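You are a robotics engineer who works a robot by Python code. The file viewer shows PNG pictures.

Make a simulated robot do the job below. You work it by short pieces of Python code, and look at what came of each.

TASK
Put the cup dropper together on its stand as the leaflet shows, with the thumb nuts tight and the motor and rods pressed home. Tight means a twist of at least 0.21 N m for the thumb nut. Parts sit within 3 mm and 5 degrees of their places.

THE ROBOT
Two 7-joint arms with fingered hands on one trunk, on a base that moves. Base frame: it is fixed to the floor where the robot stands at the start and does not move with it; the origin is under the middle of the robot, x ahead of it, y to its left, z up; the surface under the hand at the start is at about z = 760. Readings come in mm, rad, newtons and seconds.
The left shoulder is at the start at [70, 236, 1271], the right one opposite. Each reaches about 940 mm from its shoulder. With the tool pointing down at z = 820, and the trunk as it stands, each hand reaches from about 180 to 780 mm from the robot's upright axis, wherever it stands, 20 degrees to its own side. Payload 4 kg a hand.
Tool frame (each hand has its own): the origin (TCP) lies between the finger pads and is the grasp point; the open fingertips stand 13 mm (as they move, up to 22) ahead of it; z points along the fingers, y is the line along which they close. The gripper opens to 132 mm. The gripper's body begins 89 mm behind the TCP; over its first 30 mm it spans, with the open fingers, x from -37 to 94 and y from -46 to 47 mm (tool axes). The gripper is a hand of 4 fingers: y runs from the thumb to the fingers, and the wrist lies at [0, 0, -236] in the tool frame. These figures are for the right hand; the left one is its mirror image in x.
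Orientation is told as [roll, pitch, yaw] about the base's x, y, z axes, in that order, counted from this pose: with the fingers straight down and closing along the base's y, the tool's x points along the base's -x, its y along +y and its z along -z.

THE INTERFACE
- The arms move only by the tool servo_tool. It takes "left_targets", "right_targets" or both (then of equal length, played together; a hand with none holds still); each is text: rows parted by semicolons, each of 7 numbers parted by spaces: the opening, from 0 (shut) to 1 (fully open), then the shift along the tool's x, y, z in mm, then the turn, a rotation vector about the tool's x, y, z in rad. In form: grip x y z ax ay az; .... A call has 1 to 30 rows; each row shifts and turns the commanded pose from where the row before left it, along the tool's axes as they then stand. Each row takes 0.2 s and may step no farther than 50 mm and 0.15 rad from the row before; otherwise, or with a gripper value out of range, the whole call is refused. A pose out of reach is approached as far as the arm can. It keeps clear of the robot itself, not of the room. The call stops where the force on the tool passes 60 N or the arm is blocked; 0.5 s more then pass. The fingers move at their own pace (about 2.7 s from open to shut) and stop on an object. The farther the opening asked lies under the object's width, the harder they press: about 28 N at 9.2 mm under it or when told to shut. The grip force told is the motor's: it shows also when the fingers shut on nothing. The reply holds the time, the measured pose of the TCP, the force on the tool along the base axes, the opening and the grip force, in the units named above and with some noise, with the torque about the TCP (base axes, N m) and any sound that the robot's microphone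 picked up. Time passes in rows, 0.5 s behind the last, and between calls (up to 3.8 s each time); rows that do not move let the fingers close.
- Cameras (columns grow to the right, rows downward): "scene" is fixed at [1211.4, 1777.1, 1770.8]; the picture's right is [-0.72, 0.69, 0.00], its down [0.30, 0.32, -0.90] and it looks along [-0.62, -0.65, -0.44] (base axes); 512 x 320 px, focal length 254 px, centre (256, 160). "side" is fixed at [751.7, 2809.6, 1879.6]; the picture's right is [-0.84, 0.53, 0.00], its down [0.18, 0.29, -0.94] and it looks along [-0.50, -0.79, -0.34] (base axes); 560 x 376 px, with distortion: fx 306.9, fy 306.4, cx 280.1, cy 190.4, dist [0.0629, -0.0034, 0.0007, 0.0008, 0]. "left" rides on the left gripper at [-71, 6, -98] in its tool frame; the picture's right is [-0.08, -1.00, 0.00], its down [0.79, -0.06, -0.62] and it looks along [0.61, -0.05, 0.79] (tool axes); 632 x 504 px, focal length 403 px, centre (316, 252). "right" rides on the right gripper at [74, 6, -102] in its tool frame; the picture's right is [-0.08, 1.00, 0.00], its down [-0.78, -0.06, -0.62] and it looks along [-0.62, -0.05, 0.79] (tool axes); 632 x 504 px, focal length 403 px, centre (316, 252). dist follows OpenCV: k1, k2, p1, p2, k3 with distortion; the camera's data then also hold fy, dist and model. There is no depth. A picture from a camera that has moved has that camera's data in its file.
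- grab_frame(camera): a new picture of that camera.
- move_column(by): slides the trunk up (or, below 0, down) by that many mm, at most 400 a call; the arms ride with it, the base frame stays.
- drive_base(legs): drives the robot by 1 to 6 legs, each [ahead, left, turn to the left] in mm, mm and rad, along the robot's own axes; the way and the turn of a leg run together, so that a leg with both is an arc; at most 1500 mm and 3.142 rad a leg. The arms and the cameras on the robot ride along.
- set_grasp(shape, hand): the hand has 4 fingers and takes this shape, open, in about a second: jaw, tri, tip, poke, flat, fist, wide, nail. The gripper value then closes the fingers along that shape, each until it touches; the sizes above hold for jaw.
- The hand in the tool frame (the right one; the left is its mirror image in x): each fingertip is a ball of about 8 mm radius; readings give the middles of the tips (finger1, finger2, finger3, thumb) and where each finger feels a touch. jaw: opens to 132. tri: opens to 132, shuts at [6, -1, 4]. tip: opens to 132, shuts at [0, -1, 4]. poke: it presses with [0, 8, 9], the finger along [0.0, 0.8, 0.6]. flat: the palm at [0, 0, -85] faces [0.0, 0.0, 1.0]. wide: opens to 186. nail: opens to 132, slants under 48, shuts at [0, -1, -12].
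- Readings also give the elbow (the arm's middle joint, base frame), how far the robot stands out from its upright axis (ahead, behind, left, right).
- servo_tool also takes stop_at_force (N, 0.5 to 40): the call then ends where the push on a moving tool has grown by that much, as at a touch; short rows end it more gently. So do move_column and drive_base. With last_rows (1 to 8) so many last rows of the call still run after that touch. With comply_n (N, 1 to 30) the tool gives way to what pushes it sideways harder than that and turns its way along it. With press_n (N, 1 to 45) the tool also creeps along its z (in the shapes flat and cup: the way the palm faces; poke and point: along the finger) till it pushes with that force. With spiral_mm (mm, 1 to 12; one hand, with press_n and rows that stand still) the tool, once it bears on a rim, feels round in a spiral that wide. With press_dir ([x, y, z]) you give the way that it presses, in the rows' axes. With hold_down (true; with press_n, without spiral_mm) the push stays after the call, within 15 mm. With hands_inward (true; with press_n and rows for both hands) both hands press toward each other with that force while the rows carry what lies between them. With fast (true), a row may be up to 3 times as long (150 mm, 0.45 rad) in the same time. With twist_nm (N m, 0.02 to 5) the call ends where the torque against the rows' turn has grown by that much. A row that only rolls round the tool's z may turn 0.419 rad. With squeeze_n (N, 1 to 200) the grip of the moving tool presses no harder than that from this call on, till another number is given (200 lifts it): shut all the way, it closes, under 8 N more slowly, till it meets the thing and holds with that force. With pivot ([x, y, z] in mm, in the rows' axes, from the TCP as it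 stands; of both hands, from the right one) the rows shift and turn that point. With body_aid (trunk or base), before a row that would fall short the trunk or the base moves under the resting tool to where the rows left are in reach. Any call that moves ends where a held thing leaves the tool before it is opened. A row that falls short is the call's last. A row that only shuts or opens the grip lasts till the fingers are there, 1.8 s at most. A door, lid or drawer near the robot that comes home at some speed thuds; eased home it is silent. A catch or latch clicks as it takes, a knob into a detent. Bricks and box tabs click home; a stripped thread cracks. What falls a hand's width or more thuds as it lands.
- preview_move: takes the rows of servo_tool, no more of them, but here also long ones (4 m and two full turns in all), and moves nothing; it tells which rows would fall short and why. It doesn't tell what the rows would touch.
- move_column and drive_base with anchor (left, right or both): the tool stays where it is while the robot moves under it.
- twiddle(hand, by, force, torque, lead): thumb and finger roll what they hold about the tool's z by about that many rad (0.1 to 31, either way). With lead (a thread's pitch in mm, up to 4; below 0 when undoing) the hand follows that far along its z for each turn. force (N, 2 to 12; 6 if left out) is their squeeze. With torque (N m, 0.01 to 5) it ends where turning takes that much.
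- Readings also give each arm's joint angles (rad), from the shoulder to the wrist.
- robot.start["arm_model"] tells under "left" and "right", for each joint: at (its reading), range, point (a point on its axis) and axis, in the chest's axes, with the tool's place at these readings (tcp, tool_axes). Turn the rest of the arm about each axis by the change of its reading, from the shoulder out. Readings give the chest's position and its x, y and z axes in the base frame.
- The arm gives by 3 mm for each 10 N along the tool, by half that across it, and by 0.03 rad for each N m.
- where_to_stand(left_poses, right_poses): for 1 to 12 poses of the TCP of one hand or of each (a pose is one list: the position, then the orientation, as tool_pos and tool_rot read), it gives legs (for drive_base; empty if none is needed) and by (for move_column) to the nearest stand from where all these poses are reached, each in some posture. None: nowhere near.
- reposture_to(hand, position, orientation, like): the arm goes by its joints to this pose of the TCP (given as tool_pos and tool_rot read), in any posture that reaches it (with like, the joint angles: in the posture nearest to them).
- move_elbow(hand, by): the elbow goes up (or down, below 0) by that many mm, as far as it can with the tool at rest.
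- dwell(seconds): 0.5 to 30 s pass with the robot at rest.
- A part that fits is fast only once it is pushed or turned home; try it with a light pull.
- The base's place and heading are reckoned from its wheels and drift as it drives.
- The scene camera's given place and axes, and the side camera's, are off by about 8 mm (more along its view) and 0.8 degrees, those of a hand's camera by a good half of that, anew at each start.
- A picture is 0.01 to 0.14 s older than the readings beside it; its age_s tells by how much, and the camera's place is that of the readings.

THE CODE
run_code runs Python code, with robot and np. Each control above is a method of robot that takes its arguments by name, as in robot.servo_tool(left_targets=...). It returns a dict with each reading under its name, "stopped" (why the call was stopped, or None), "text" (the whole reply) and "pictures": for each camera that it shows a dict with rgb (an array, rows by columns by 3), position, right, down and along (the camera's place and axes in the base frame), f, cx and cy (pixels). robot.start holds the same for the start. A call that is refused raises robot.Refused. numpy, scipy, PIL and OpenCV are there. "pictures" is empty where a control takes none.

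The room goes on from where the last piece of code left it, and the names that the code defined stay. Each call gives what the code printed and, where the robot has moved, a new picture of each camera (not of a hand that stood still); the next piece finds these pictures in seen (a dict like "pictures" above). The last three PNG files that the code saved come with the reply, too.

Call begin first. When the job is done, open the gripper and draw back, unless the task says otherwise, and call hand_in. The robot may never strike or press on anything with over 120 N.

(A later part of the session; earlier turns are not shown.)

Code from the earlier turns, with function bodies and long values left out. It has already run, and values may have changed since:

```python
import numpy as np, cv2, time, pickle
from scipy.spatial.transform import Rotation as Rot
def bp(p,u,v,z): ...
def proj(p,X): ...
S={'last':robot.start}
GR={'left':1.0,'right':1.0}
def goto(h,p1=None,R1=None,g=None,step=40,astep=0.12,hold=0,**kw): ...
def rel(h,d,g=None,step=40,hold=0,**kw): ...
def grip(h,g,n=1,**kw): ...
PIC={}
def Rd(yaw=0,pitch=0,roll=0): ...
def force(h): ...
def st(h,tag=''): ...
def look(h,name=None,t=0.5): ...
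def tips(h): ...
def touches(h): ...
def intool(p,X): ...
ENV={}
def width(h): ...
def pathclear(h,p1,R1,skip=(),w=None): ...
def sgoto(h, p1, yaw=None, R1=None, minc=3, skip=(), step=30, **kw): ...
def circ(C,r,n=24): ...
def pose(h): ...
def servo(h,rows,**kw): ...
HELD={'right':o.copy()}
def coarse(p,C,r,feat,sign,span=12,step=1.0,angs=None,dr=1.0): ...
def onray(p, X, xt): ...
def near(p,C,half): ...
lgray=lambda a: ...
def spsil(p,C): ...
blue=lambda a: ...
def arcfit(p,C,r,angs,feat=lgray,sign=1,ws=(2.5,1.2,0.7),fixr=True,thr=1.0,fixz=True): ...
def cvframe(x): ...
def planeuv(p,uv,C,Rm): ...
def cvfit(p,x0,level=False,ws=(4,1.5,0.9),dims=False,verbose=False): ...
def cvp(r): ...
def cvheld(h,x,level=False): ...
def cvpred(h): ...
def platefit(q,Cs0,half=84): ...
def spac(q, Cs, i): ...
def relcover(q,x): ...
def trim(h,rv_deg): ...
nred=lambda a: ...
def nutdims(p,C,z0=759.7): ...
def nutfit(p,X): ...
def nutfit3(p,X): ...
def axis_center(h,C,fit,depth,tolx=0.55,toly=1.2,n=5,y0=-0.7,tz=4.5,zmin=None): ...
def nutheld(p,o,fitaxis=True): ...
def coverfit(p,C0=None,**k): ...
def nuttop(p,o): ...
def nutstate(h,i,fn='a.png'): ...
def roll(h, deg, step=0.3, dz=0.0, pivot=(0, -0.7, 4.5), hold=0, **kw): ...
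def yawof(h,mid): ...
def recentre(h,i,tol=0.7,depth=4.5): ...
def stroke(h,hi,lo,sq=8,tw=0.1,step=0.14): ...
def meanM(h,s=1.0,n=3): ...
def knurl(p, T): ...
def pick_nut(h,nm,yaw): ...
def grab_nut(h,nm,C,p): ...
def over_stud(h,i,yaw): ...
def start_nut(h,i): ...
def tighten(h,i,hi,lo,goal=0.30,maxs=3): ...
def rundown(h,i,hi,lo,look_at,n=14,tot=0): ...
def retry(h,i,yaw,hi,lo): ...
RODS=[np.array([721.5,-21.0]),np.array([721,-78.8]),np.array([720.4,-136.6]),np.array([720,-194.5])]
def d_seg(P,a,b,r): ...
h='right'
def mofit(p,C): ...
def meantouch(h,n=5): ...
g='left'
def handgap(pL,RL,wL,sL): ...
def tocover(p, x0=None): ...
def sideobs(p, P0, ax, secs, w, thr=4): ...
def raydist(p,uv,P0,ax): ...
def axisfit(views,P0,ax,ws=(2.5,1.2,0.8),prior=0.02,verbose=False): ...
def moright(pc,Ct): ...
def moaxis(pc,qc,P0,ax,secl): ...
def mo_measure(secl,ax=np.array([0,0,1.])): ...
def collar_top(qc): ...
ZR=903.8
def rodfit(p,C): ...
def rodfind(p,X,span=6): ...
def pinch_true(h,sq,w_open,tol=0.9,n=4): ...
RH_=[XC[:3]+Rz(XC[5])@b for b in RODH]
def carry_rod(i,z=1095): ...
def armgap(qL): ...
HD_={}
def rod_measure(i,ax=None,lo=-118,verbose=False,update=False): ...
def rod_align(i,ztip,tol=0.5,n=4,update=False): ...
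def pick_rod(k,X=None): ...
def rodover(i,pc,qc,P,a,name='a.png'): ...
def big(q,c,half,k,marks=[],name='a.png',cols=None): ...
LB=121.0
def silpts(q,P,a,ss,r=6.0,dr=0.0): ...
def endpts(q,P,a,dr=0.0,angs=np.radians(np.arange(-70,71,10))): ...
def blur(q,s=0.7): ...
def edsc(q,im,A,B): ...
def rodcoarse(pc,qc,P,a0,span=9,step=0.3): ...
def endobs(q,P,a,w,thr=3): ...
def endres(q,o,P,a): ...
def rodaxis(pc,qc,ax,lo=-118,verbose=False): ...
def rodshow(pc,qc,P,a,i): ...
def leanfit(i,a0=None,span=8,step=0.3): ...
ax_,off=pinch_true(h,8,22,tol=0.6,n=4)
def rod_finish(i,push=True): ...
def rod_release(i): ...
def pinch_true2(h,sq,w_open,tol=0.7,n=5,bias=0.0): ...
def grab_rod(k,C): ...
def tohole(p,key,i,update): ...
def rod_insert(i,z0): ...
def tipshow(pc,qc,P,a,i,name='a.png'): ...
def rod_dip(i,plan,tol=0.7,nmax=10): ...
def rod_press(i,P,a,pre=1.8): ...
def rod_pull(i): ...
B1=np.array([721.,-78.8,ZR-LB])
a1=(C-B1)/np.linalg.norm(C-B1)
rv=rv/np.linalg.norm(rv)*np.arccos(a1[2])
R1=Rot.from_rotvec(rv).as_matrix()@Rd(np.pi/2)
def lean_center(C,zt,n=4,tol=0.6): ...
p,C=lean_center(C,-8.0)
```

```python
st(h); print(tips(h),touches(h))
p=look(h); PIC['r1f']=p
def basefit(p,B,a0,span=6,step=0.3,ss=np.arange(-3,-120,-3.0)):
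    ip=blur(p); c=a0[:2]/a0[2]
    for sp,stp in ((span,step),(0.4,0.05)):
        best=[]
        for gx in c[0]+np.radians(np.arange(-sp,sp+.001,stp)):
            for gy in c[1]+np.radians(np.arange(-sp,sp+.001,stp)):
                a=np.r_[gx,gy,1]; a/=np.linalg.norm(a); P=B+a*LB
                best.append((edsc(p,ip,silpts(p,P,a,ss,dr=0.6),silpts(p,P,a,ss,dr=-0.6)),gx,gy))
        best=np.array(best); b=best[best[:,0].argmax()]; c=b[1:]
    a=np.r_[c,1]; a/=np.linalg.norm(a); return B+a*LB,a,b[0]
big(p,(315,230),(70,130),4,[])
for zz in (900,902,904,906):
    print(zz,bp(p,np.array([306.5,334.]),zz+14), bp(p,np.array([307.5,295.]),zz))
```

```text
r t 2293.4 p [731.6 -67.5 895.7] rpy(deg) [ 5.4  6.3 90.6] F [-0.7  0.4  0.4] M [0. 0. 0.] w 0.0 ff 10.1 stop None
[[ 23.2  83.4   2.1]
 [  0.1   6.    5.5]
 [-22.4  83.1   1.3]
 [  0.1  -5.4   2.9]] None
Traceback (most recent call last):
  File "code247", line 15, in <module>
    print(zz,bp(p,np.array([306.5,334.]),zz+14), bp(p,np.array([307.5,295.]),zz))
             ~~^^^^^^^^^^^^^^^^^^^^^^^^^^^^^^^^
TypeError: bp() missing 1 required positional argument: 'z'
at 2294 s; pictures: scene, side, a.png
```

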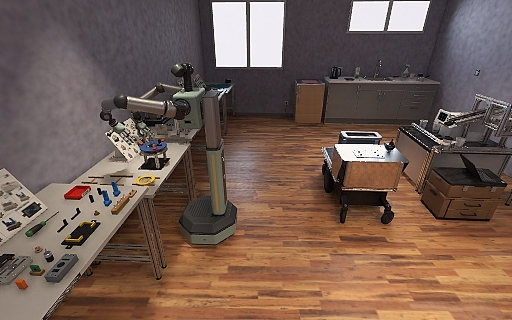

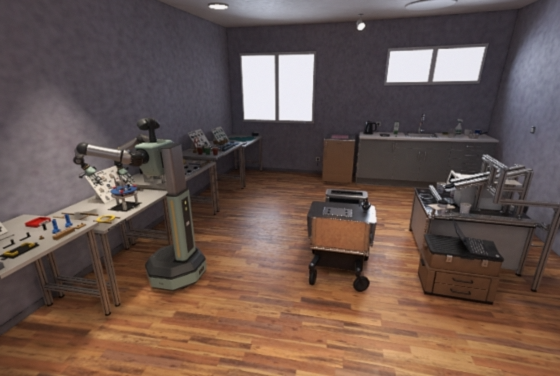

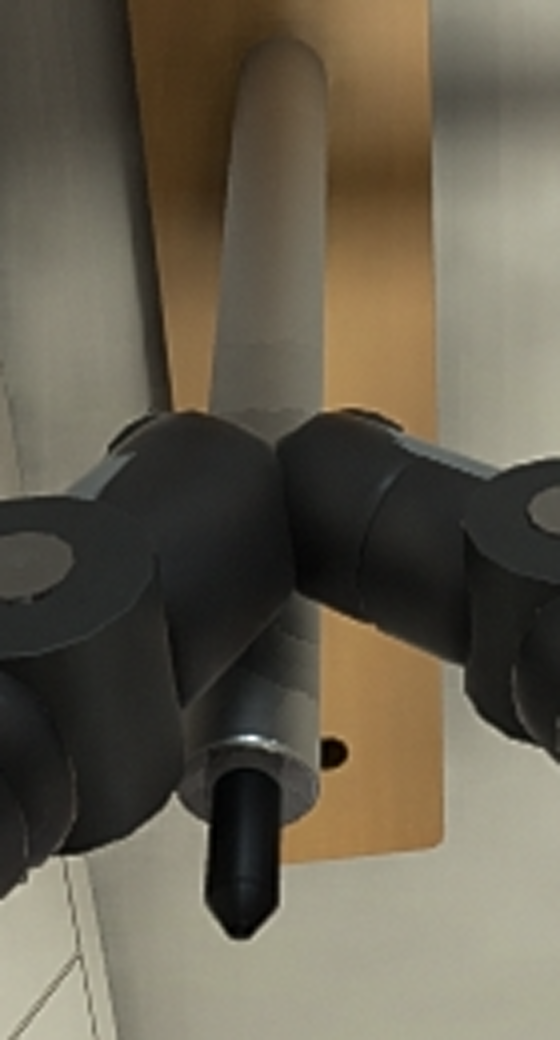

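```python
grip(h,30/132,4); p=look(h); print(force(h))
C0=bp(p,307.5,295.,902); print(C0)
a0=(C0-B1)/np.linalg.norm(C0-B1)
def tiltfit(p,C,a):
    # fit of the shoulder's centre in a frame where the rod is upright
    rv=np.cross(a,[0,0,1.]); rv=rv/np.linalg.norm(rv)*np.arccos(a[2]); Q=Rot.from_rotvec(rv).as_matrix()
    q=dict(p); q['position']=Q@(p['position']-C)+C
    for k in ('right','down','along'): q[k]=Q@p[k]
    C2,sc=coarse(q,C.copy(),3.0,lgray,1,span=3,step=0.3,angs=near(q,C,85),dr=0.7); C2,e=rodfit(q,C2); return Q.T@(C2-C)+C,e
def leanrod(p,C,Lb=LB+1.5):
    for k in range(2):
        a=(C-B1)/np.linalg.norm(C-B1); C=B1+a*Lb; C,e=tiltfit(p,C,a)
    return C,(C-B1)/np.linalg.norm(C-B1),e
C,a1,e=leanrod(p,C0); print(C,np.degrees(np.arcsin(a1[:2])),e,intool(p,C))
big(p,(315,230),(70,130),4,[proj(p,silpts(p,C,a1,np.arange(-5,-120,-8.))),proj(p,endpts(p,C,a1)),proj(p,np.array([C,C+15*a1]))])
```

```text
[ 0.29 -0.28  0.  ]
[734.68 -49.46 902.  ]
[736.24 -54.53 901.91] [ 7.15 11.43] (np.float64(0.09), 6, np.float64(5.87)) [-12.12  -4.06  -7.98]
at 2296 s; pictures: scene, right, side, a.png
```

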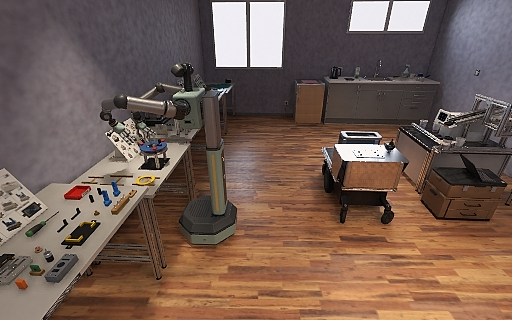

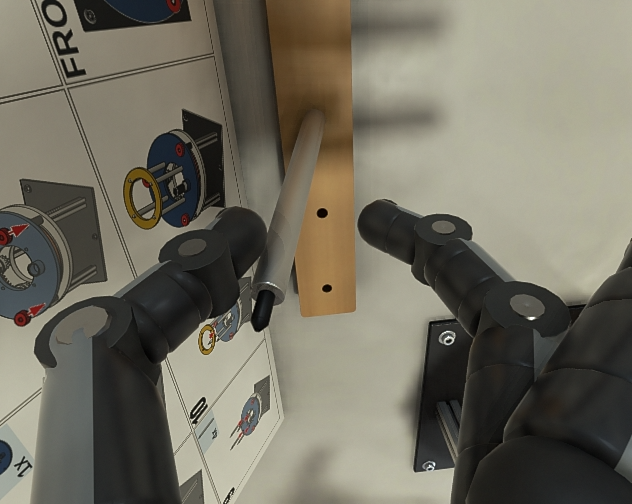

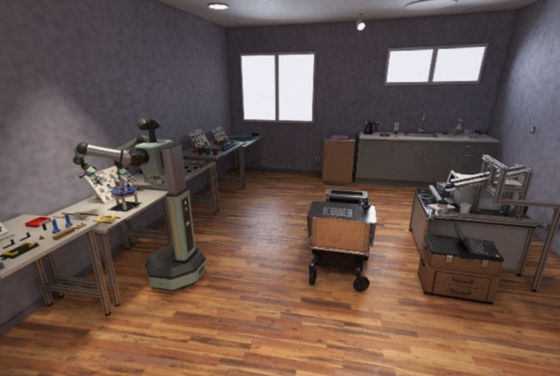

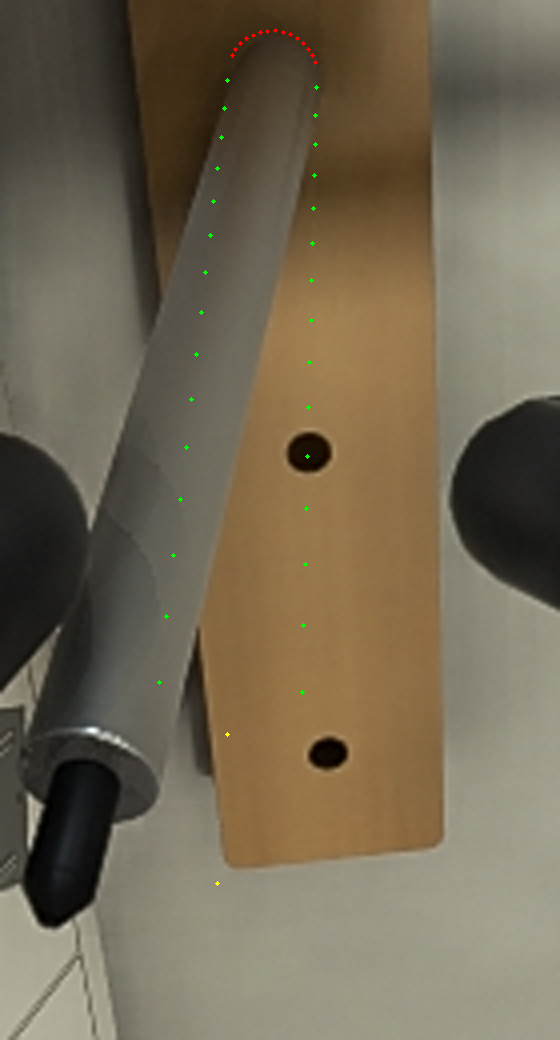

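```python
def onsphere(p,uv,L):
    d=p['along']+(uv[0]-p['cx'])/p['f']*p['right']+(uv[1]-p['cy'])/p['f']*p['down']; d/=np.linalg.norm(d); o=p['position']-B1
    b=o@d; s=-b-np.sqrt(b*b-(o@o-L*L)); return p['position']+s*d
def tiltfit(p,C,a,span=5):
    rv=np.cross(a,[0,0,1.]); rv=rv/np.linalg.norm(rv)*np.arccos(a[2]); Q=Rot.from_rotvec(rv).as_matrix()
    q=dict(p); q['position']=Q@(p['position']-C)+C
    for k in ('right','down','along'): q[k]=Q@p[k]
    C2,sc=coarse(q,C.copy(),3.0,lgray,1,span=span,step=0.4,angs=near(q,C,85),dr=0.7); C2,e=rodfit(q,C2); return Q.T@(C2-C)+C,e
def leanrod(p,C,span=5,L=LB+3.7):
    for k in range(2):
        a=(C-B1)/np.linalg.norm(C-B1); C,e=tiltfit(p,C,a,span if k==0 else 1.2); C=onsphere(p,np.ravel(proj(p,C)),L)
    a=(C-B1)/np.linalg.norm(C-B1); t,R=p['tool']; c=R.T@(C-t); b=R.T@a; pin=c+b*(4.0-c[2])/b[2]
    print('  top',C,'lean',np.degrees(np.arcsin(a[:2])),e,'top in tool',c,'axis at pads',pin); return C,a,e,c,pin
p=look(h); C,a1,e,c,pin=leanrod(p,onsphere(p,(267.5,294.5),LB+3.7)); print(touches(h))
good=e[1]>=28 and e[0]<0.2
if good:
    t,R=pose(h)
    rel(h,R@[0,pin[1]+2.0,0],step=5); rel(h,R@[pin[0]-0.8,-2.0,c[2]+9.0],step=5,hold=1)
    for it in range(2):
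        p=look(h); C,a1,e,c,pin=leanrod(p,C); good=e[1]>=28 and e[0]<0.2
        if not good or (abs(pin[0]-0.7)<0.6 and abs(pin[1]-0.0)<1.0): break
        rel(h,R@[pin[0]-0.7,pin[1],0],step=3,hold=1)
big(p,(300,230),(80,130),4,[proj(p,silpts(p,C,a1,np.arange(-5,-120,-8.))),proj(p,endpts(p,C,a1)),proj(p,np.array([C,C+15*a1]))]); st(h)
```

```text
top [748.2  -50.46 901.15] lean [12.6  13.14] (np.float64(0.09), 37, np.float64(5.89)) top in tool [-16.12 -16.04  -8.8 ] axis at pads [-14.57 -14.38   4.  ]
None
  top [748.13 -50.29 901.13] lean [12.57 13.22] (np.float64(0.09), 37, np.float64(5.9)) top in tool [-0.75 -1.77 -8.59] axis at pads [ 0.79 -0.14  4.  ]
 r t 2299.2 p [745.6 -52.  892.9] rpy(deg) [ 5.4  6.3 90.6] F [0.4 0.3 0.2] M [ 0.01 -0.01  0.  ] w 30.2 ff 0.0 stop None
at 2299 s; pictures: scene, right, side, a.png
```

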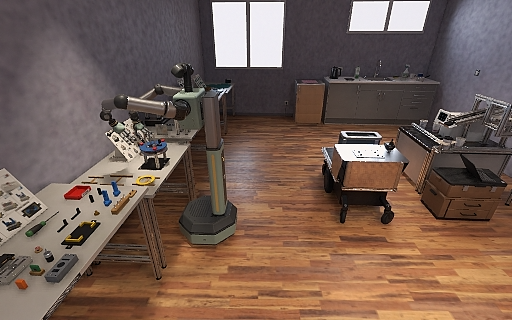

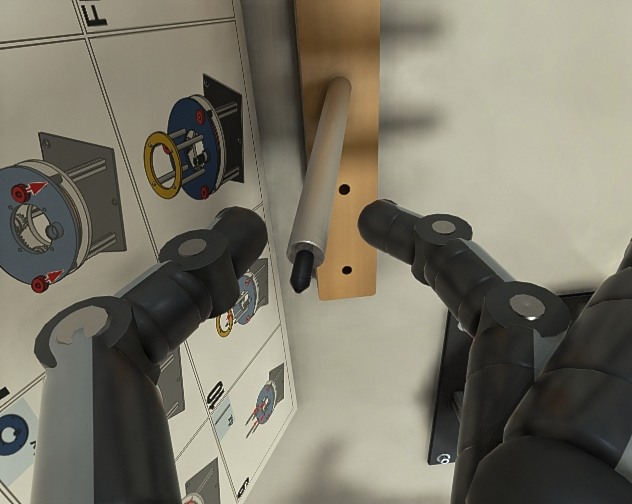

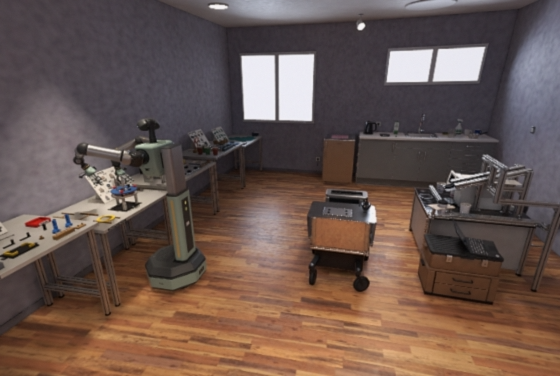

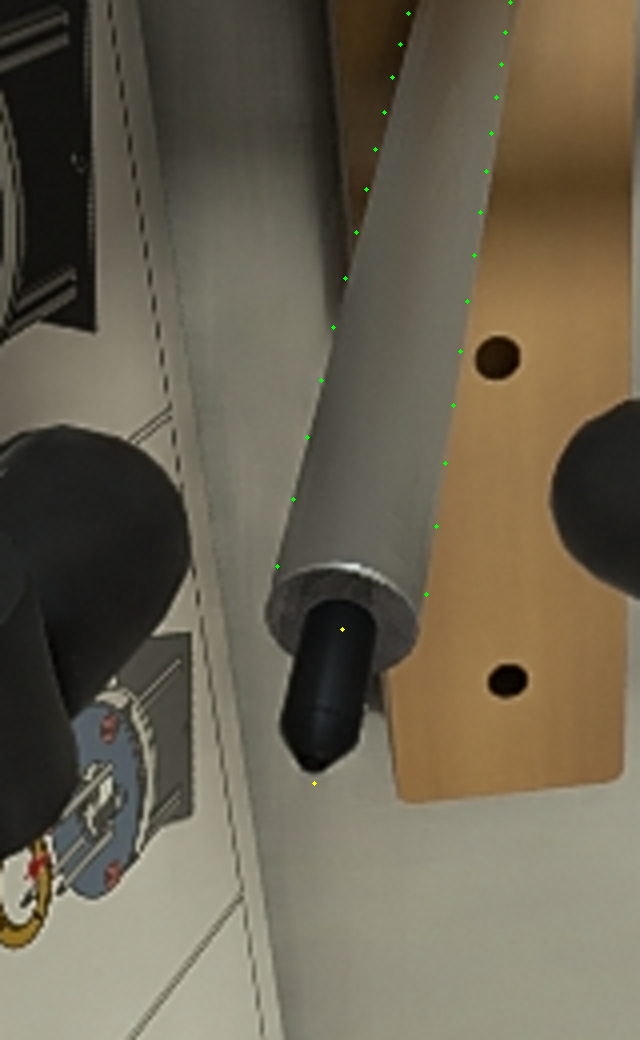

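```python
grip(h,0.0,4,squeeze_n=10); tc=touches(h); print(tc,width(h),force(h))
if tc and tc[1] and tc[3] and abs(tc[1][0]+tc[3][0])/2<2.5:
    rv=np.cross(a1,[0,0,1.]); rv=rv/np.linalg.norm(rv)*np.arccos(a1[2])
    for j in range(4):
        t,R=pose(h); piv=R.T@(B1+[0,0,3.5-0.4*j]-t); k=5
        r=servo(h,[[GR[h],*(R.T@np.array([0,0,-0.3/k])),*(R.T@rv/(4*k))]]*k,pivot=list(map(float,piv)),stop_at_force=3); st(h); tc=touches(h); print(tc)
        if r['stopped'] or not tc: break
```

```text
[None, [1.5, 6.4, 4.8], None, [1.7, -6.0, 2.0]] 8.8 [ 0.43 -0.42 -0.4 ]
 r t 2303.0 p [739.5 -57.8 895. ] rpy(deg) [ 2.2  3.  90.5] F [-0.9  0.8  0. ] M [-0.01 -0.    0.  ] w 8.8 ff 9.9 stop None
[None, [0.8, 6.3, 5.0], None, [0.9, -5.9, 3.0]]
 r t 2304.5 p [733.2 -64.5 896.3] rpy(deg) [-0.7 -0.5 90.4] F [-0.6  0.6  0.1] M [-0.06 -0.   -0.04] w 8.8 ff 10.1 stop None
[None, [1.4, 6.1, 5.3], None, [1.0, -6.3, 2.7]]
 r t 2306.0 p [727.1 -70.8 897.3] rpy(deg) [-4.2 -3.6 90.4] F [-0.8 -0.7 -0.7] M [-0.02  0.04 -0.01] w 8.8 ff 10.0 stop None
[None, [0.6, 6.8, 5.7], None, [1.2, -5.6, 1.8]]
 r t 2307.5 p [720.6 -77.8 897. ] rpy(deg) [-7.4 -7.  90.6] F [-0.9  0.3 -0.4] M [-0.02 -0.01 -0.02] w 8.8 ff 10.0 stop None
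[None, [1.3, 6.2, 4.7], None, [1.8, -6.1, 1.7]]
at 2308 s; pictures: scene, right, side
```

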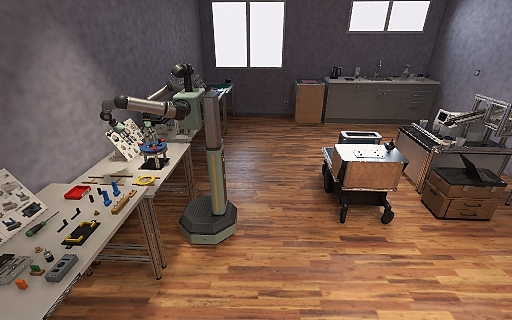

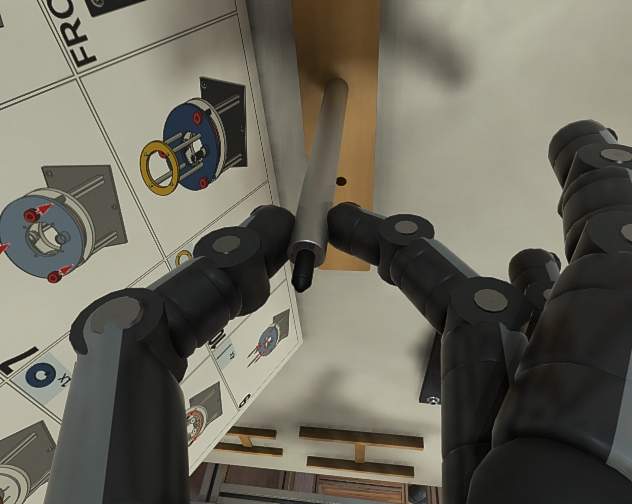

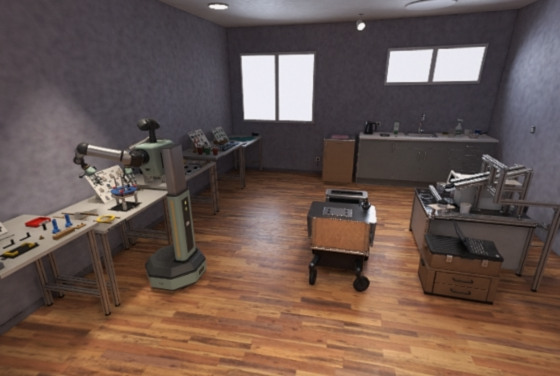

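```python
for k in range(6):
    r=rel(h,[0,0,-0.6],step=0.6,hold=3); F=force(h); print(F,touches(h),width(h))
    if F[2]>1.2 or r['stopped']: break
p=look(h); C,e=rodfind(p,np.array([720.6,-79,ZR]),5); print(C,e)
P_,a_,sc=basefit(p,B1,np.array([0,0,1.]),span=3); print(P_,np.degrees(a_[:2]),sc)
grip(h,28/132,4); p=look(h); C,e=rodfind(p,C,5); print(C,e)
```

```text
[0.76 0.94 1.4 ] [None, [0.7, 6.0, 5.9], None, [1.4, -5.5, 2.3]] 8.8
[720.95 -76.68 903.8 ] (np.float64(0.07), 37, np.float64(6.1))
[721.   -76.58 903.78] [-0.    1.05] 27.228811113765403
[721.17 -75.61 903.8 ] (np.float64(0.08), 37, np.float64(6.08))
at 2312 s; pictures: scene, right, side
```

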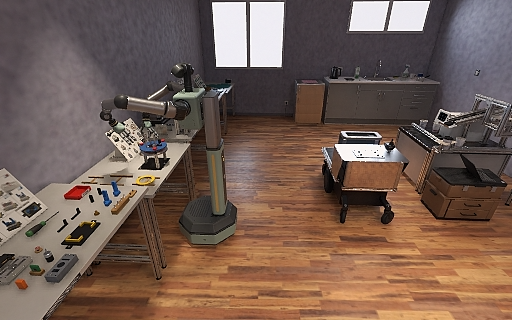

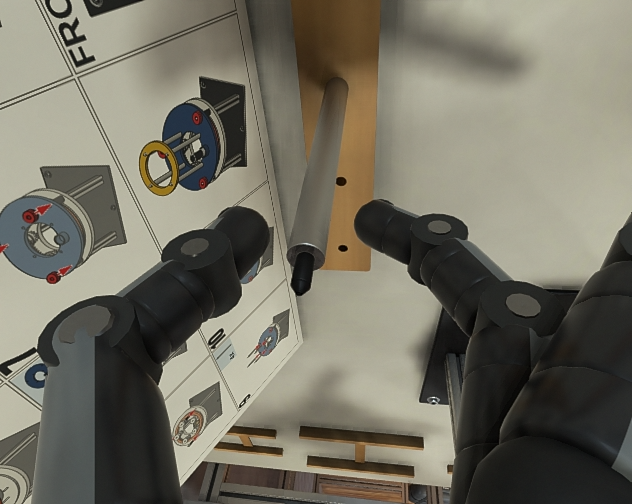

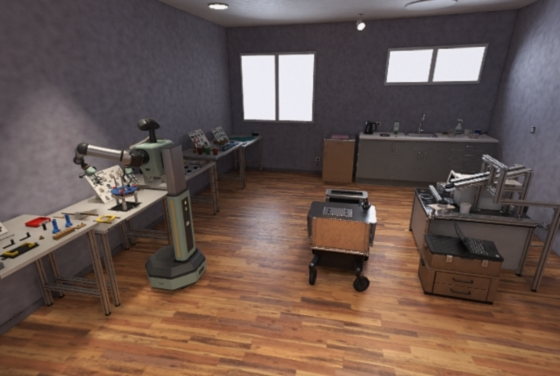

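```python
ENV['rod1']=ENV['prod0'][:1]+(RODS[1],7,760,921)
t,R=pose(h); goto(h,t,Rd(np.pi/2),step=5,stop_at_force=3); st(h)
def up_center(C,xt=-1.6,zt=-7.8,n=5,tol=0.45):
    for it in range(n+1):
        p=look(h); C,e=rodfind(p,C,3); t,R=p['tool']; o=R.T@(C-t); d=o-[xt,-0.4,zt]; print('  C',C,'in tool',o,e)
        if (abs(d[0])<tol and abs(d[1])<1.0 and abs(d[2])<1.2) or it==n: break
        rel(h,R@(d*[0.8,0.8,1]),step=3,hold=1)
    return p,C
p,C=up_center(C)
grip(h,0.0,4,squeeze_n=10); print(meantouch(h,4),width(h),force(h))
```

```text
r t 2312.6 p [720.  -77.6 896.4] rpy(deg) [-0.   0.2 89.8] F [0.1 0.1 0.5] M [ 0.02  0.01 -0.03] w 27.5 ff 0.1 stop None
  C [719.91 -75.65 903.8 ] in tool [-1.96  0.1  -7.42] (np.float64(0.09), 37, np.float64(6.07))
([[-0.1, 5.8, 5.1], [0.0, -6.4, 3.2]], [[-0.5, 11.3, 5.1], [0.0, -13.1, 2.7]]) 8.3 [-0.27 -0.57  0.1 ]
at 2317 s; pictures: scene, right, side
```

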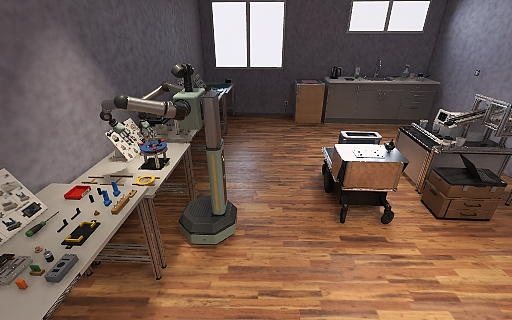

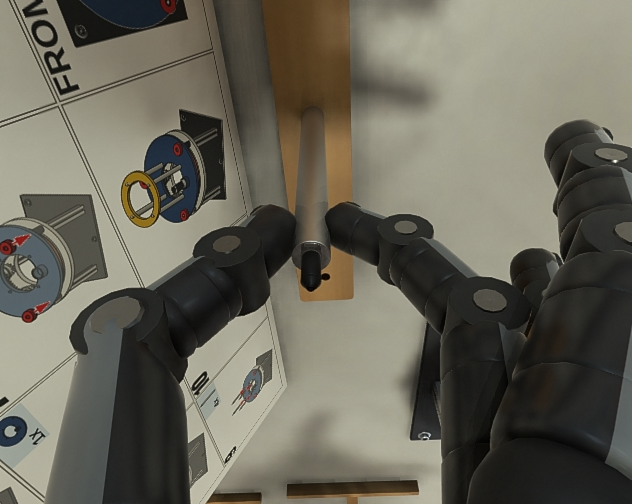

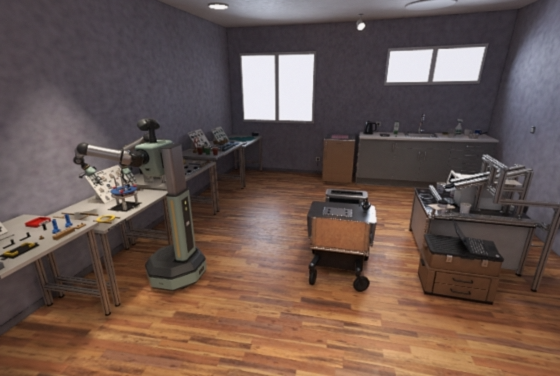

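```python
p=look(h); C,e=rodfind(p,C,5); C=onray(p,C,0.0); C,e=rodfit(p,C); HELD[h]=intool(p,C); print(HELD[h],e)
r=rel(h,[0,0,30],step=3,stop_at_force=5); st(h); print(touches(h)); ENV.pop('rod1'); assert not r['stopped']
tl,Rl=pose(g); print(tl,pathclear(g,tl+[10,-52,0],Rl)); sgoto(g,tl+[10,-52,0],R1=Rl,step=15); st(g)
carry_rod(2,z=1085)
HD_.clear(); S['span']=6; pc,qc,P,a=rod_measure(2,np.array([-0.03,0,1.]),update=True,verbose=True); rodshow(pc,qc,P,a,2)
print(force(h),touches(h),width(h))
```

```text
[ -0.11   0.11 -10.39] (np.float64(0.06), 37, np.float64(5.96))
 r t 2320.5 p [720.4 -77.8 926.4] rpy(deg) [-0.1  0.2 89.8] F [-0.1  0.3  0.5] M [0.01 0.01 0.04] w 8.3 ff 9.8 stop None
[None, [-0.1, 5.0, 5.5], None, [-0.1, -6.1, 3.1]]
[ 645.84  321.32 1034.42] (73.1, 'prod0')
 l t 2322.3 p [ 656.1  269.4 1034.4] rpy(deg) [-0.2 29.7 39.8] F [ 0.8 -0.2 -0.3] M [ 0.01 -0.02 -0.01] w 132.2 ff 0.1 stop None
gap 152.86226188944903
    hole R [-0.05  0.61] 0.15 36
    hole L [-0.39 -0.31] 0.21 29
    r [5.95, 6.02, 6.07, 6.09]
  rod top [ 484.31  175.82 1096.44] lean [-1.64 -0.08] res 0.04 102 110 ends 8 11 [-0.39, 0.04] in tool [ -0.21   0.5  -10.14] sc 35
   tip-hole [ 3.36  0.8  36.6 ] L 127.9
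[-0.57  0.27 -0.5 ] [None, [-0.2, 5.6, 4.6], None, [0.0, -6.2, 3.7]] 8.3
at 2333 s; pictures: scene, right, left, side, a.png
```

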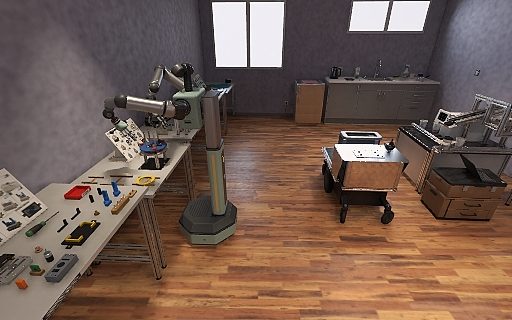

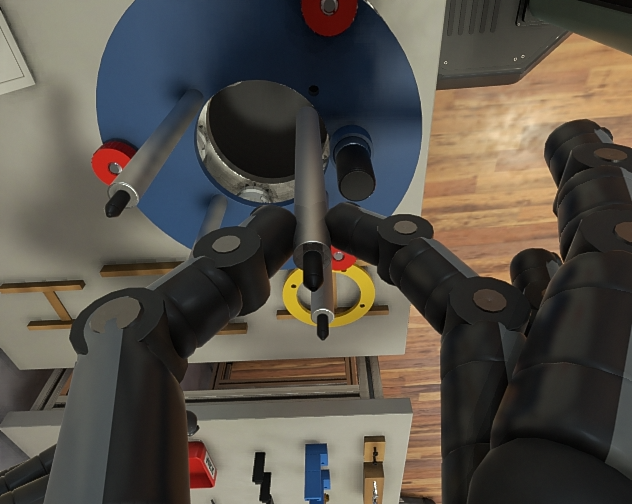

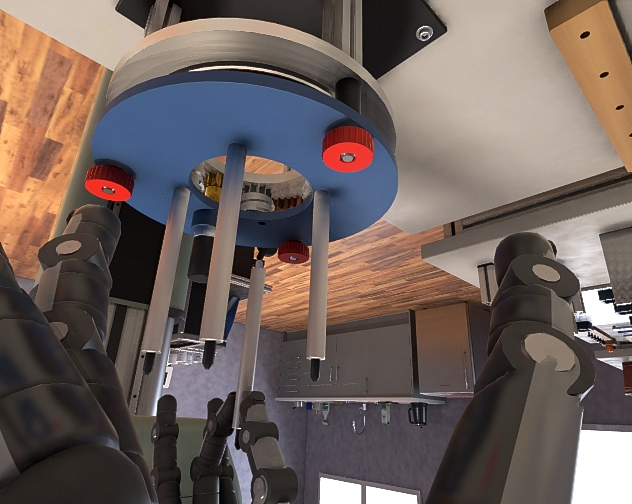

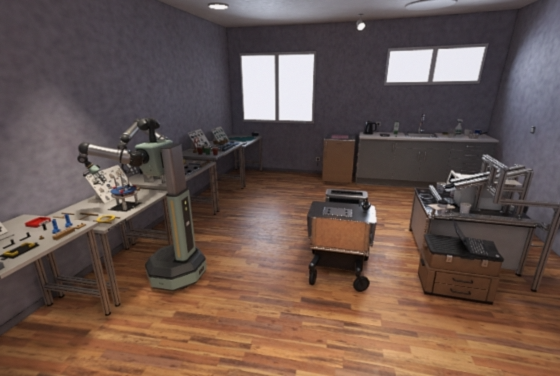

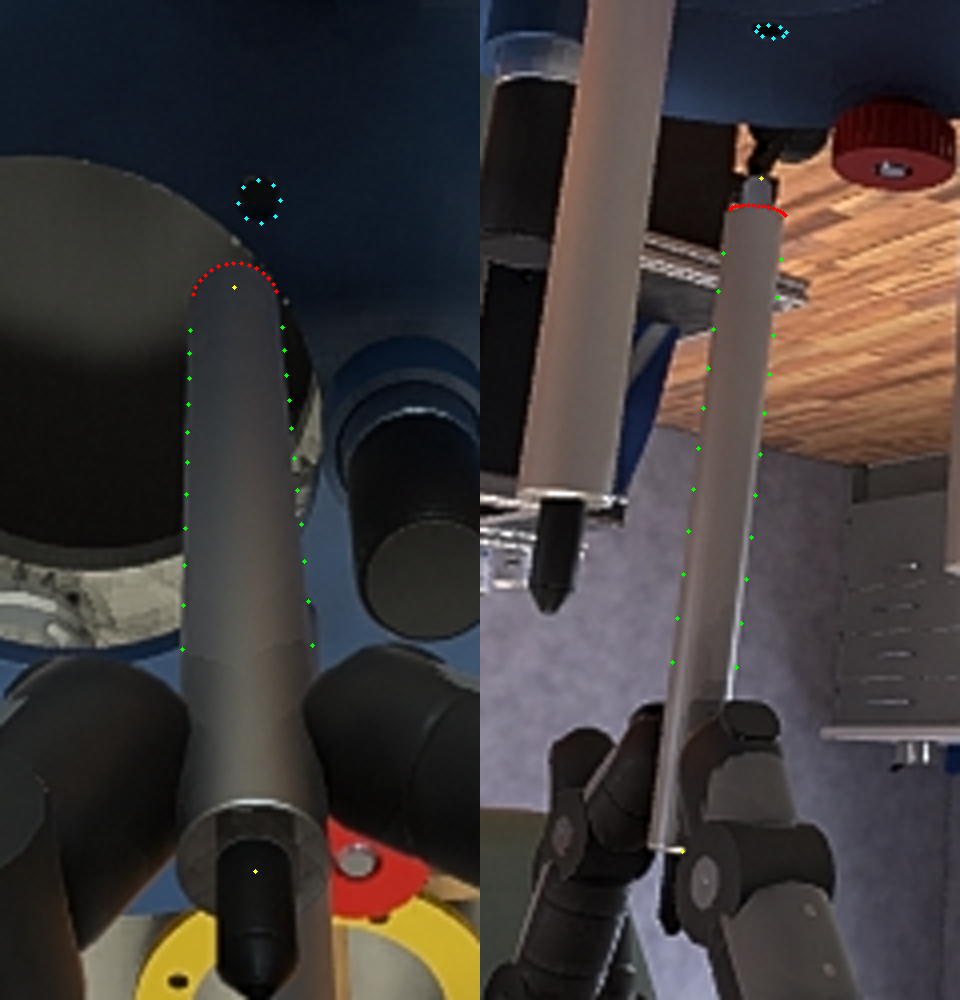

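```python
S['span']=4.2
tip=P-a*(LB+8)-RH_[2]; rel(h,[-tip[0],-tip[1],20-tip[2]],step=3,hold=1)
pc,qc,P,a=rod_measure(2,update=True); print(HD_)
pc,qc,P,a=rod_dip(2,[8,2.5,-3.5],nmax=12); tipshow(pc,qc,P,a,2); st(h); print(touches(h))
```

```text
hole R [0.   0.53] 0.17 34
    hole L [-0.63  0.14] 0.3 36
  rod top [ 480.75  174.34 1081.05] lean [-1.65 -0.2 ] res 0.04 105 111 ends 10 12 [-0.25, 0.07] in tool [  0.52   0.53 -11.  ] sc 42
   tip-hole [-0.18 -0.42 21.21] L 121.3
{'R': array([-0.  , -0.53,  0.  ]), 'L': array([ 0.63, -0.14,  0.  ])}
  rod top [ 480.64  174.36 1081.09] lean [-1.71 -0.2 ] res 0.04 106 111 ends 10 13 [-0.33, 0.11] in tool [  0.51   0.51 -11.  ] sc 42
   tip-hole [-0.15 -0.4  21.25] L 121.3
   F [-0.2 -0.5 -0.4] w 8.3
  rod top [ 480.18  174.8  1070.04] lean [-1.72 -0.23] res 0.04 108 120 ends 10 13 [-0.25, 0.09] in tool [  0.58   0.55 -11.13] sc 42
   tip-hole [-0.59  0.12 10.2 ] L 121.2
   F [ 0.16 -0.99 -0.3 ] w 8.3
  rod top [ 480.86  173.5  1068.8 ] lean [-1.66 -0.18] res 0.04 113 114 ends 10 13 [-0.17, 0.07] in tool [  0.37   0.52 -10.91] sc 41
   tip-hole [-0.04 -1.29  8.96] L 121.2
   F [ 0.01 -0.28  0.1 ] w 8.3
  rod top [ 480.13  174.77 1068.26] lean [-1.72 -0.21] res 0.04 104 120 ends 10 13 [-0.33, 0.12] in tool [  0.59   0.54 -11.09] sc 42
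   tip-hole [-0.63  0.04  8.42] L 121.4
   F [-0.55 -0.58  0.  ] w 8.3
  rod top [ 481.97  174.63 1063.1 ] lean [-1.66 -0.23] res 0.04 114 116 ends 10 13 [-0.01, -0.07] in tool [  0.43   0.53 -11.14] sc 42
   tip-hole [ 1.06 -0.04  3.26] L 121.0
   F [-0.07 -0.07 -1.3 ] w 8.3
  rod top [ 481.32  174.4  1064.2 ] lean [-1.66 -0.16] res 0.04 109 112 ends 10 13 [-0.19, 0.09] in tool [  0.34   0.51 -10.89] sc 43
   tip-hole [ 0.43 -0.45  4.36] L 121.2
   F [ 0.07  0.21 -0.6 ] w 8.3
  rod top [ 478.    175.38 1060.88] lean [-4.1   0.16] res 0.04 108 114 ends 10 13 [-0.02, 0.03] in tool [  0.46   1.86 -12.2 ] sc 41
   tip-hole [ 2.55 -0.17  1.32] L 121.1
   F [-0.77 -0.51  7.  ] w 6.4
check
 r t 2351.4 p [ 480.5  176.8 1045.6] rpy(deg) [-0.1 -0.1 90.2] F [-0.8 -0.5  7. ] M [-0.01  0.01 -0.01] w 6.4 ff 9.8 stop None
[None, [1.1, 6.3, 4.4], None, [-0.2, -4.2, 2.6]]
at 2351 s; pictures: scene, right, side, a.png
```

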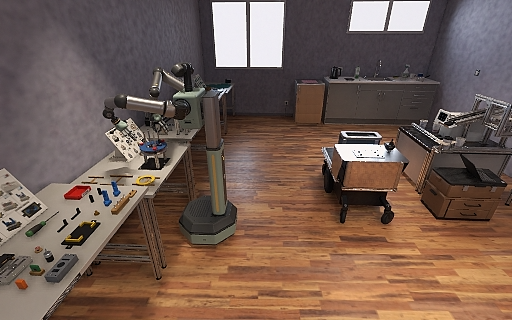

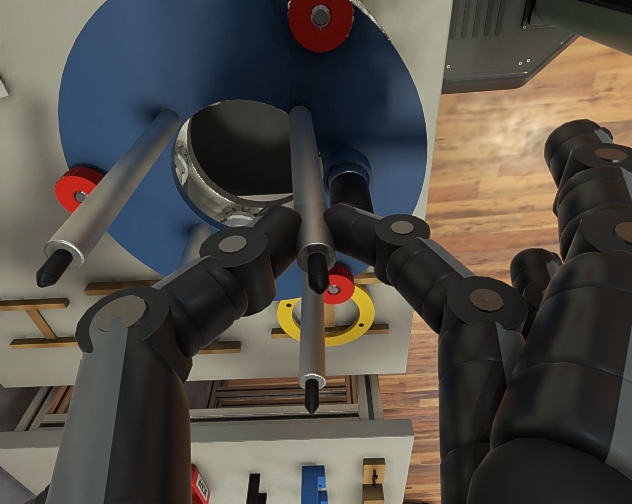

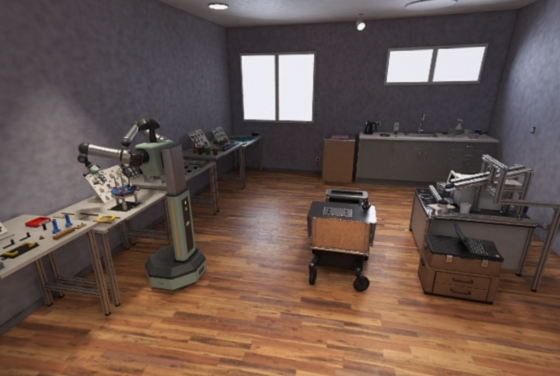

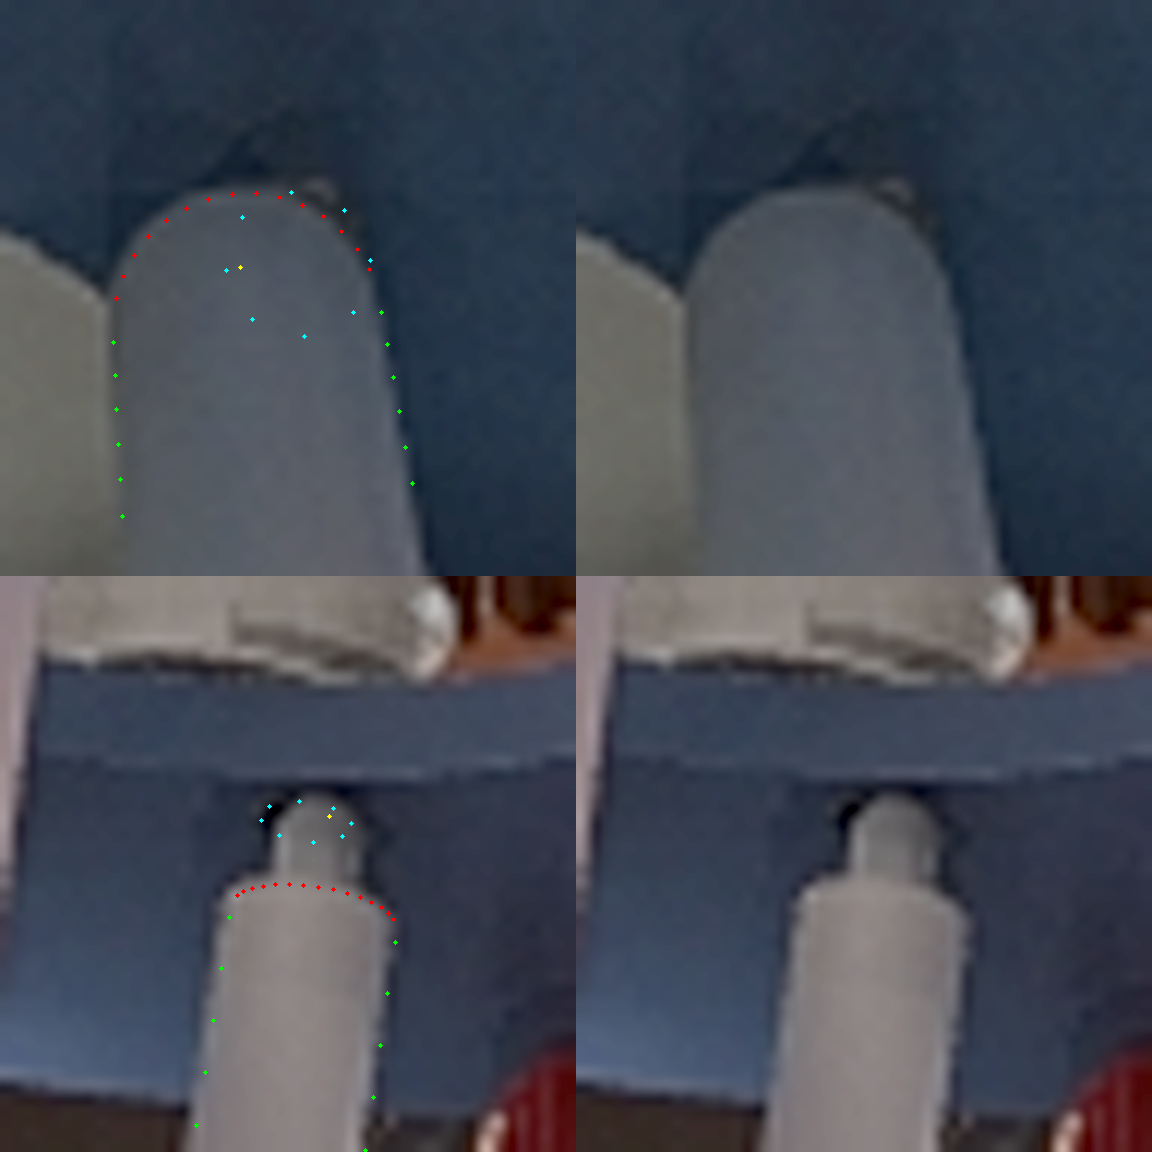

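```python
r=rel(h,[0,0,7.5],step=1.0,hold=3); print(force(h),touches(h),width(h))
S['span']=6
def rod_dip2(i,zend=-3.5,nmax=14):
    for it in range(nmax):
        pc,qc,P,a=rod_measure(i); tip=P-a*(LB+8)-RH_[i]; F=force(h); tc=touches(h); print('   F',F,'w',width(h),tc and (tc[1],tc[3]))
        if F[2]>2.0 or S['robs'][2].shape[0]<6 or len(S['robs'][1])<90 or not tc: print('check'); break
        e=np.hypot(*tip[:2])
        if tip[2]<zend+0.8: break
        if tip[2]>0.3:
            dz=-min(2.2,tip[2]+1) if e<0.8 else (np.clip(2.8-tip[2],-4,3))
            d=np.r_[-tip[:2]*0.8,dz]
        else: d=np.r_[0,0,max(-1.8,zend-tip[2])]
        r=rel(h,d,step=0.8,hold=2)
        if r['stopped']: break
    return pc,qc,P,a
pc,qc,P,a=rod_dip2(2); tipshow(pc,qc,P,a,2); st(h)
```

```text
[ 0.35 -0.06 -0.8 ] [None, [1.4, 5.3, 4.4], None, [-0.6, -6.2, 3.4]] 6.1
  rod top [ 478.7   174.8  1064.73] lean [-3.31 -0.07] res 0.04 106 114 ends 10 13 [-0.22, 0.03] in tool [  0.6    1.39 -11.22] sc 41
   tip-hole [ 1.48 -0.25  5.05] L 121.3
   F [-0.3  0.7 -0.5] w 6.1 ([0.6, 6.0, 4.1], [0.9, -5.9, 3.2])
  rod top [ 477.97  175.88 1063.64] lean [-3.31 -0.08] res 0.04 103 111 ends 10 13 [-0.11, 0.01] in tool [  0.62   1.45 -11.32] sc 42
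   tip-hole [0.77 0.86 3.96] L 121.2
   F [0. 0. 0.] w 6.1 ([1.4, 6.4, 3.0], [0.0, -6.3, 2.7])
  rod top [ 477.46  175.25 1063.06] lean [-3.33 -0.09] res 0.04 107 114 ends 10 13 [-0.11, 0.01] in tool [  0.62   1.46 -11.29] sc 43
   tip-hole [0.3  0.24 3.38] L 121.2
   F [-0.13 -0.57 -0.9 ] w 6.1 ([1.3, 6.4, 3.8], [-0.1, -5.4, 3.5])
  rod top [ 478.37  174.9  1059.1 ] lean [-2.9   0.08] res 0.04 105 114 ends 10 13 [-0.14, 0.06] in tool [  1.32   0.63 -10.81] sc 41
   tip-hole [ 0.24 -0.46 -0.63] L 121.2
   F [ 0.58 -0.55 -0.9 ] w 4.3 ([1.5, 4.4, 4.1], [1.5, -6.0, 2.8])
  rod top [ 477.79  173.87 1057.81] lean [-3.16 -0.34] res 0.04 110 115 ends 10 13 [-0.06, -0.05] in tool [  1.36   0.68 -10.72] sc 40
   tip-hole [ 0.23 -0.57 -1.89] L 121.1
   F [ 0.71 -0.13 -1.  ] w 4.3 ([1.1, 5.1, 3.8], [0.2, -5.6, 3.2])
 r t 2363.2 p [ 478.7  176.  1046.6] rpy(deg) [ 0.   0.  90.2] F [ 0.7 -0.1 -1. ] M [ 0.02 -0.02  0.01] w 4.3 ff 3.9 stop None
at 2363 s; pictures: scene, side, a.png
```

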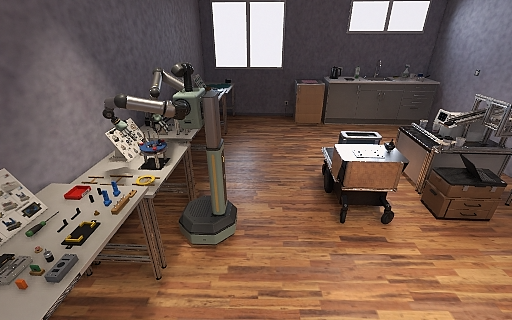

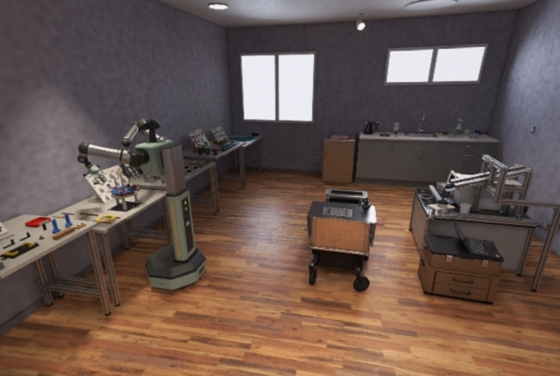

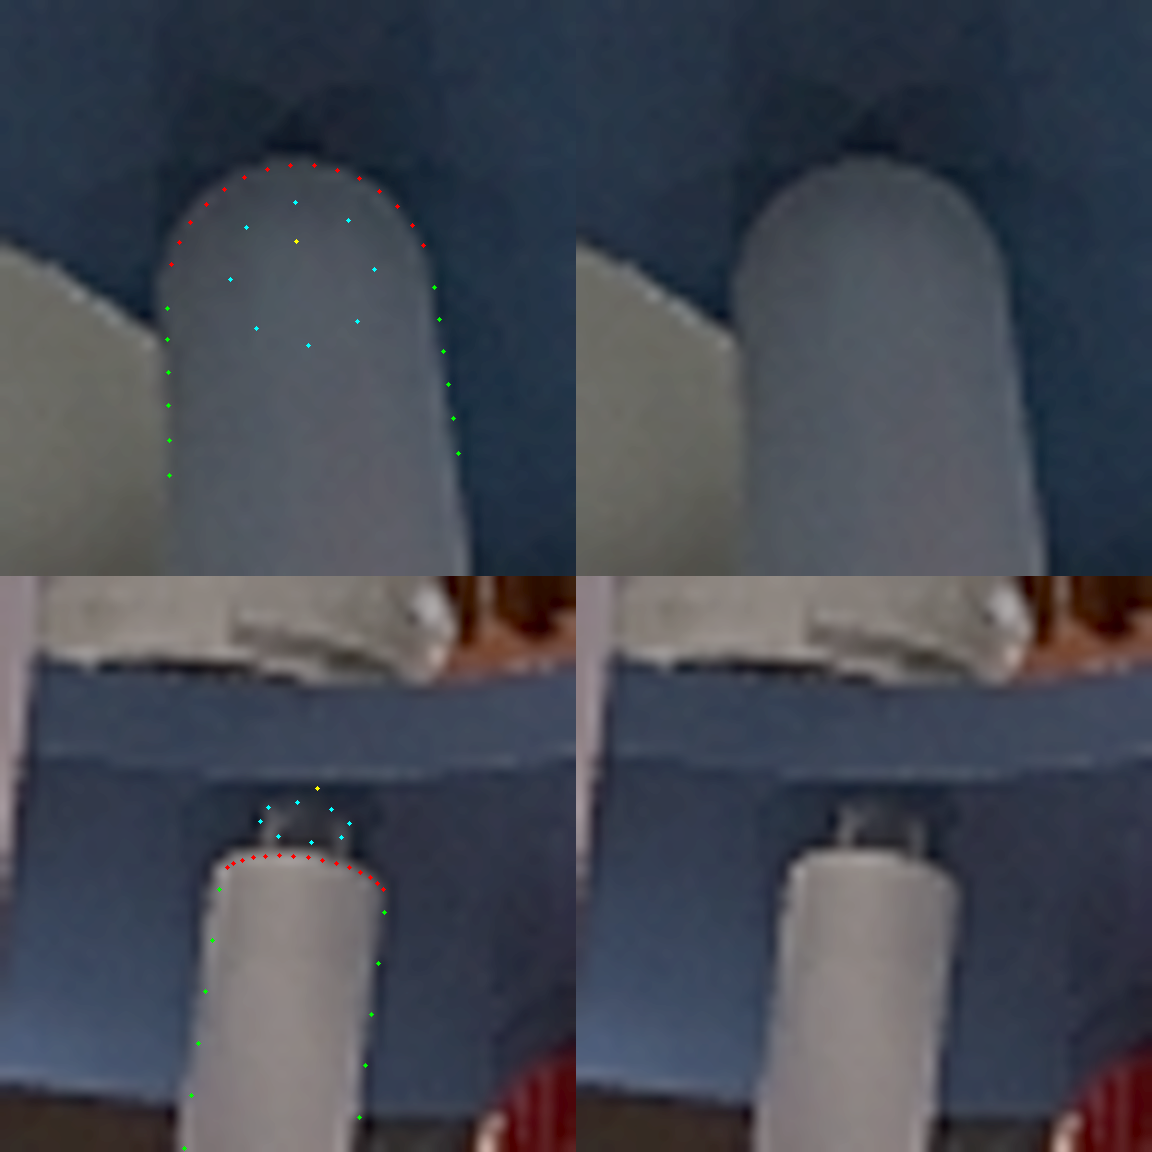

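```python
for k in range(3):
    r=rel(h,[0,0,-1.2],step=0.6,hold=1); print(force(h),touches(h),width(h),r['stopped'])
    if r['stopped'] or force(h)[2]>1.8: break
if not r['stopped']:
    d=-a[:2]*108
    for k in range(2):
        r=rel(h,[d[0]/2,d[1]/2,0],step=0.8,stop_at_force=2.5,hold=1); print(force(h),touches(h),width(h),r['stopped'])
        if r['stopped']: break
pc,qc,P,a=rod_measure(2,np.array([0,0,1.])); tipshow(pc,qc,P,a,2); st(h)
```

```text
[ 0.79 -0.48 -0.7 ] [None, [0.8, 5.6, 4.4], None, [0.7, -5.8, 3.1]] 4.2 None
  STOP: stopped in row 3 (right hand): the held thing left the tool; the comma
[0.49 0.22 0.7 ] None 0.3 stopped in row 3 (right hand): the held thing left the tool; the commanded pose is now the measured one
  rod top [ 476.4   178.91 1054.05] lean [-3.41  2.76] res 0.12 41 40 ends 10 4 [0.07, 0.41] in tool [-3.22  1.38 -8.35] sc 17
   tip-hole [-0.59 -2.45 -5.47] L 120.9
 r t 2366.3 p [ 478.4  177.3 1044.5] rpy(deg) [-0.1  0.  90.2] F [0.1 0.4 0.6] M [-0.02 -0.01  0.01] w 0.0 ff 9.7 stop None
at 2366 s; pictures: scene, right, side, a.png
```

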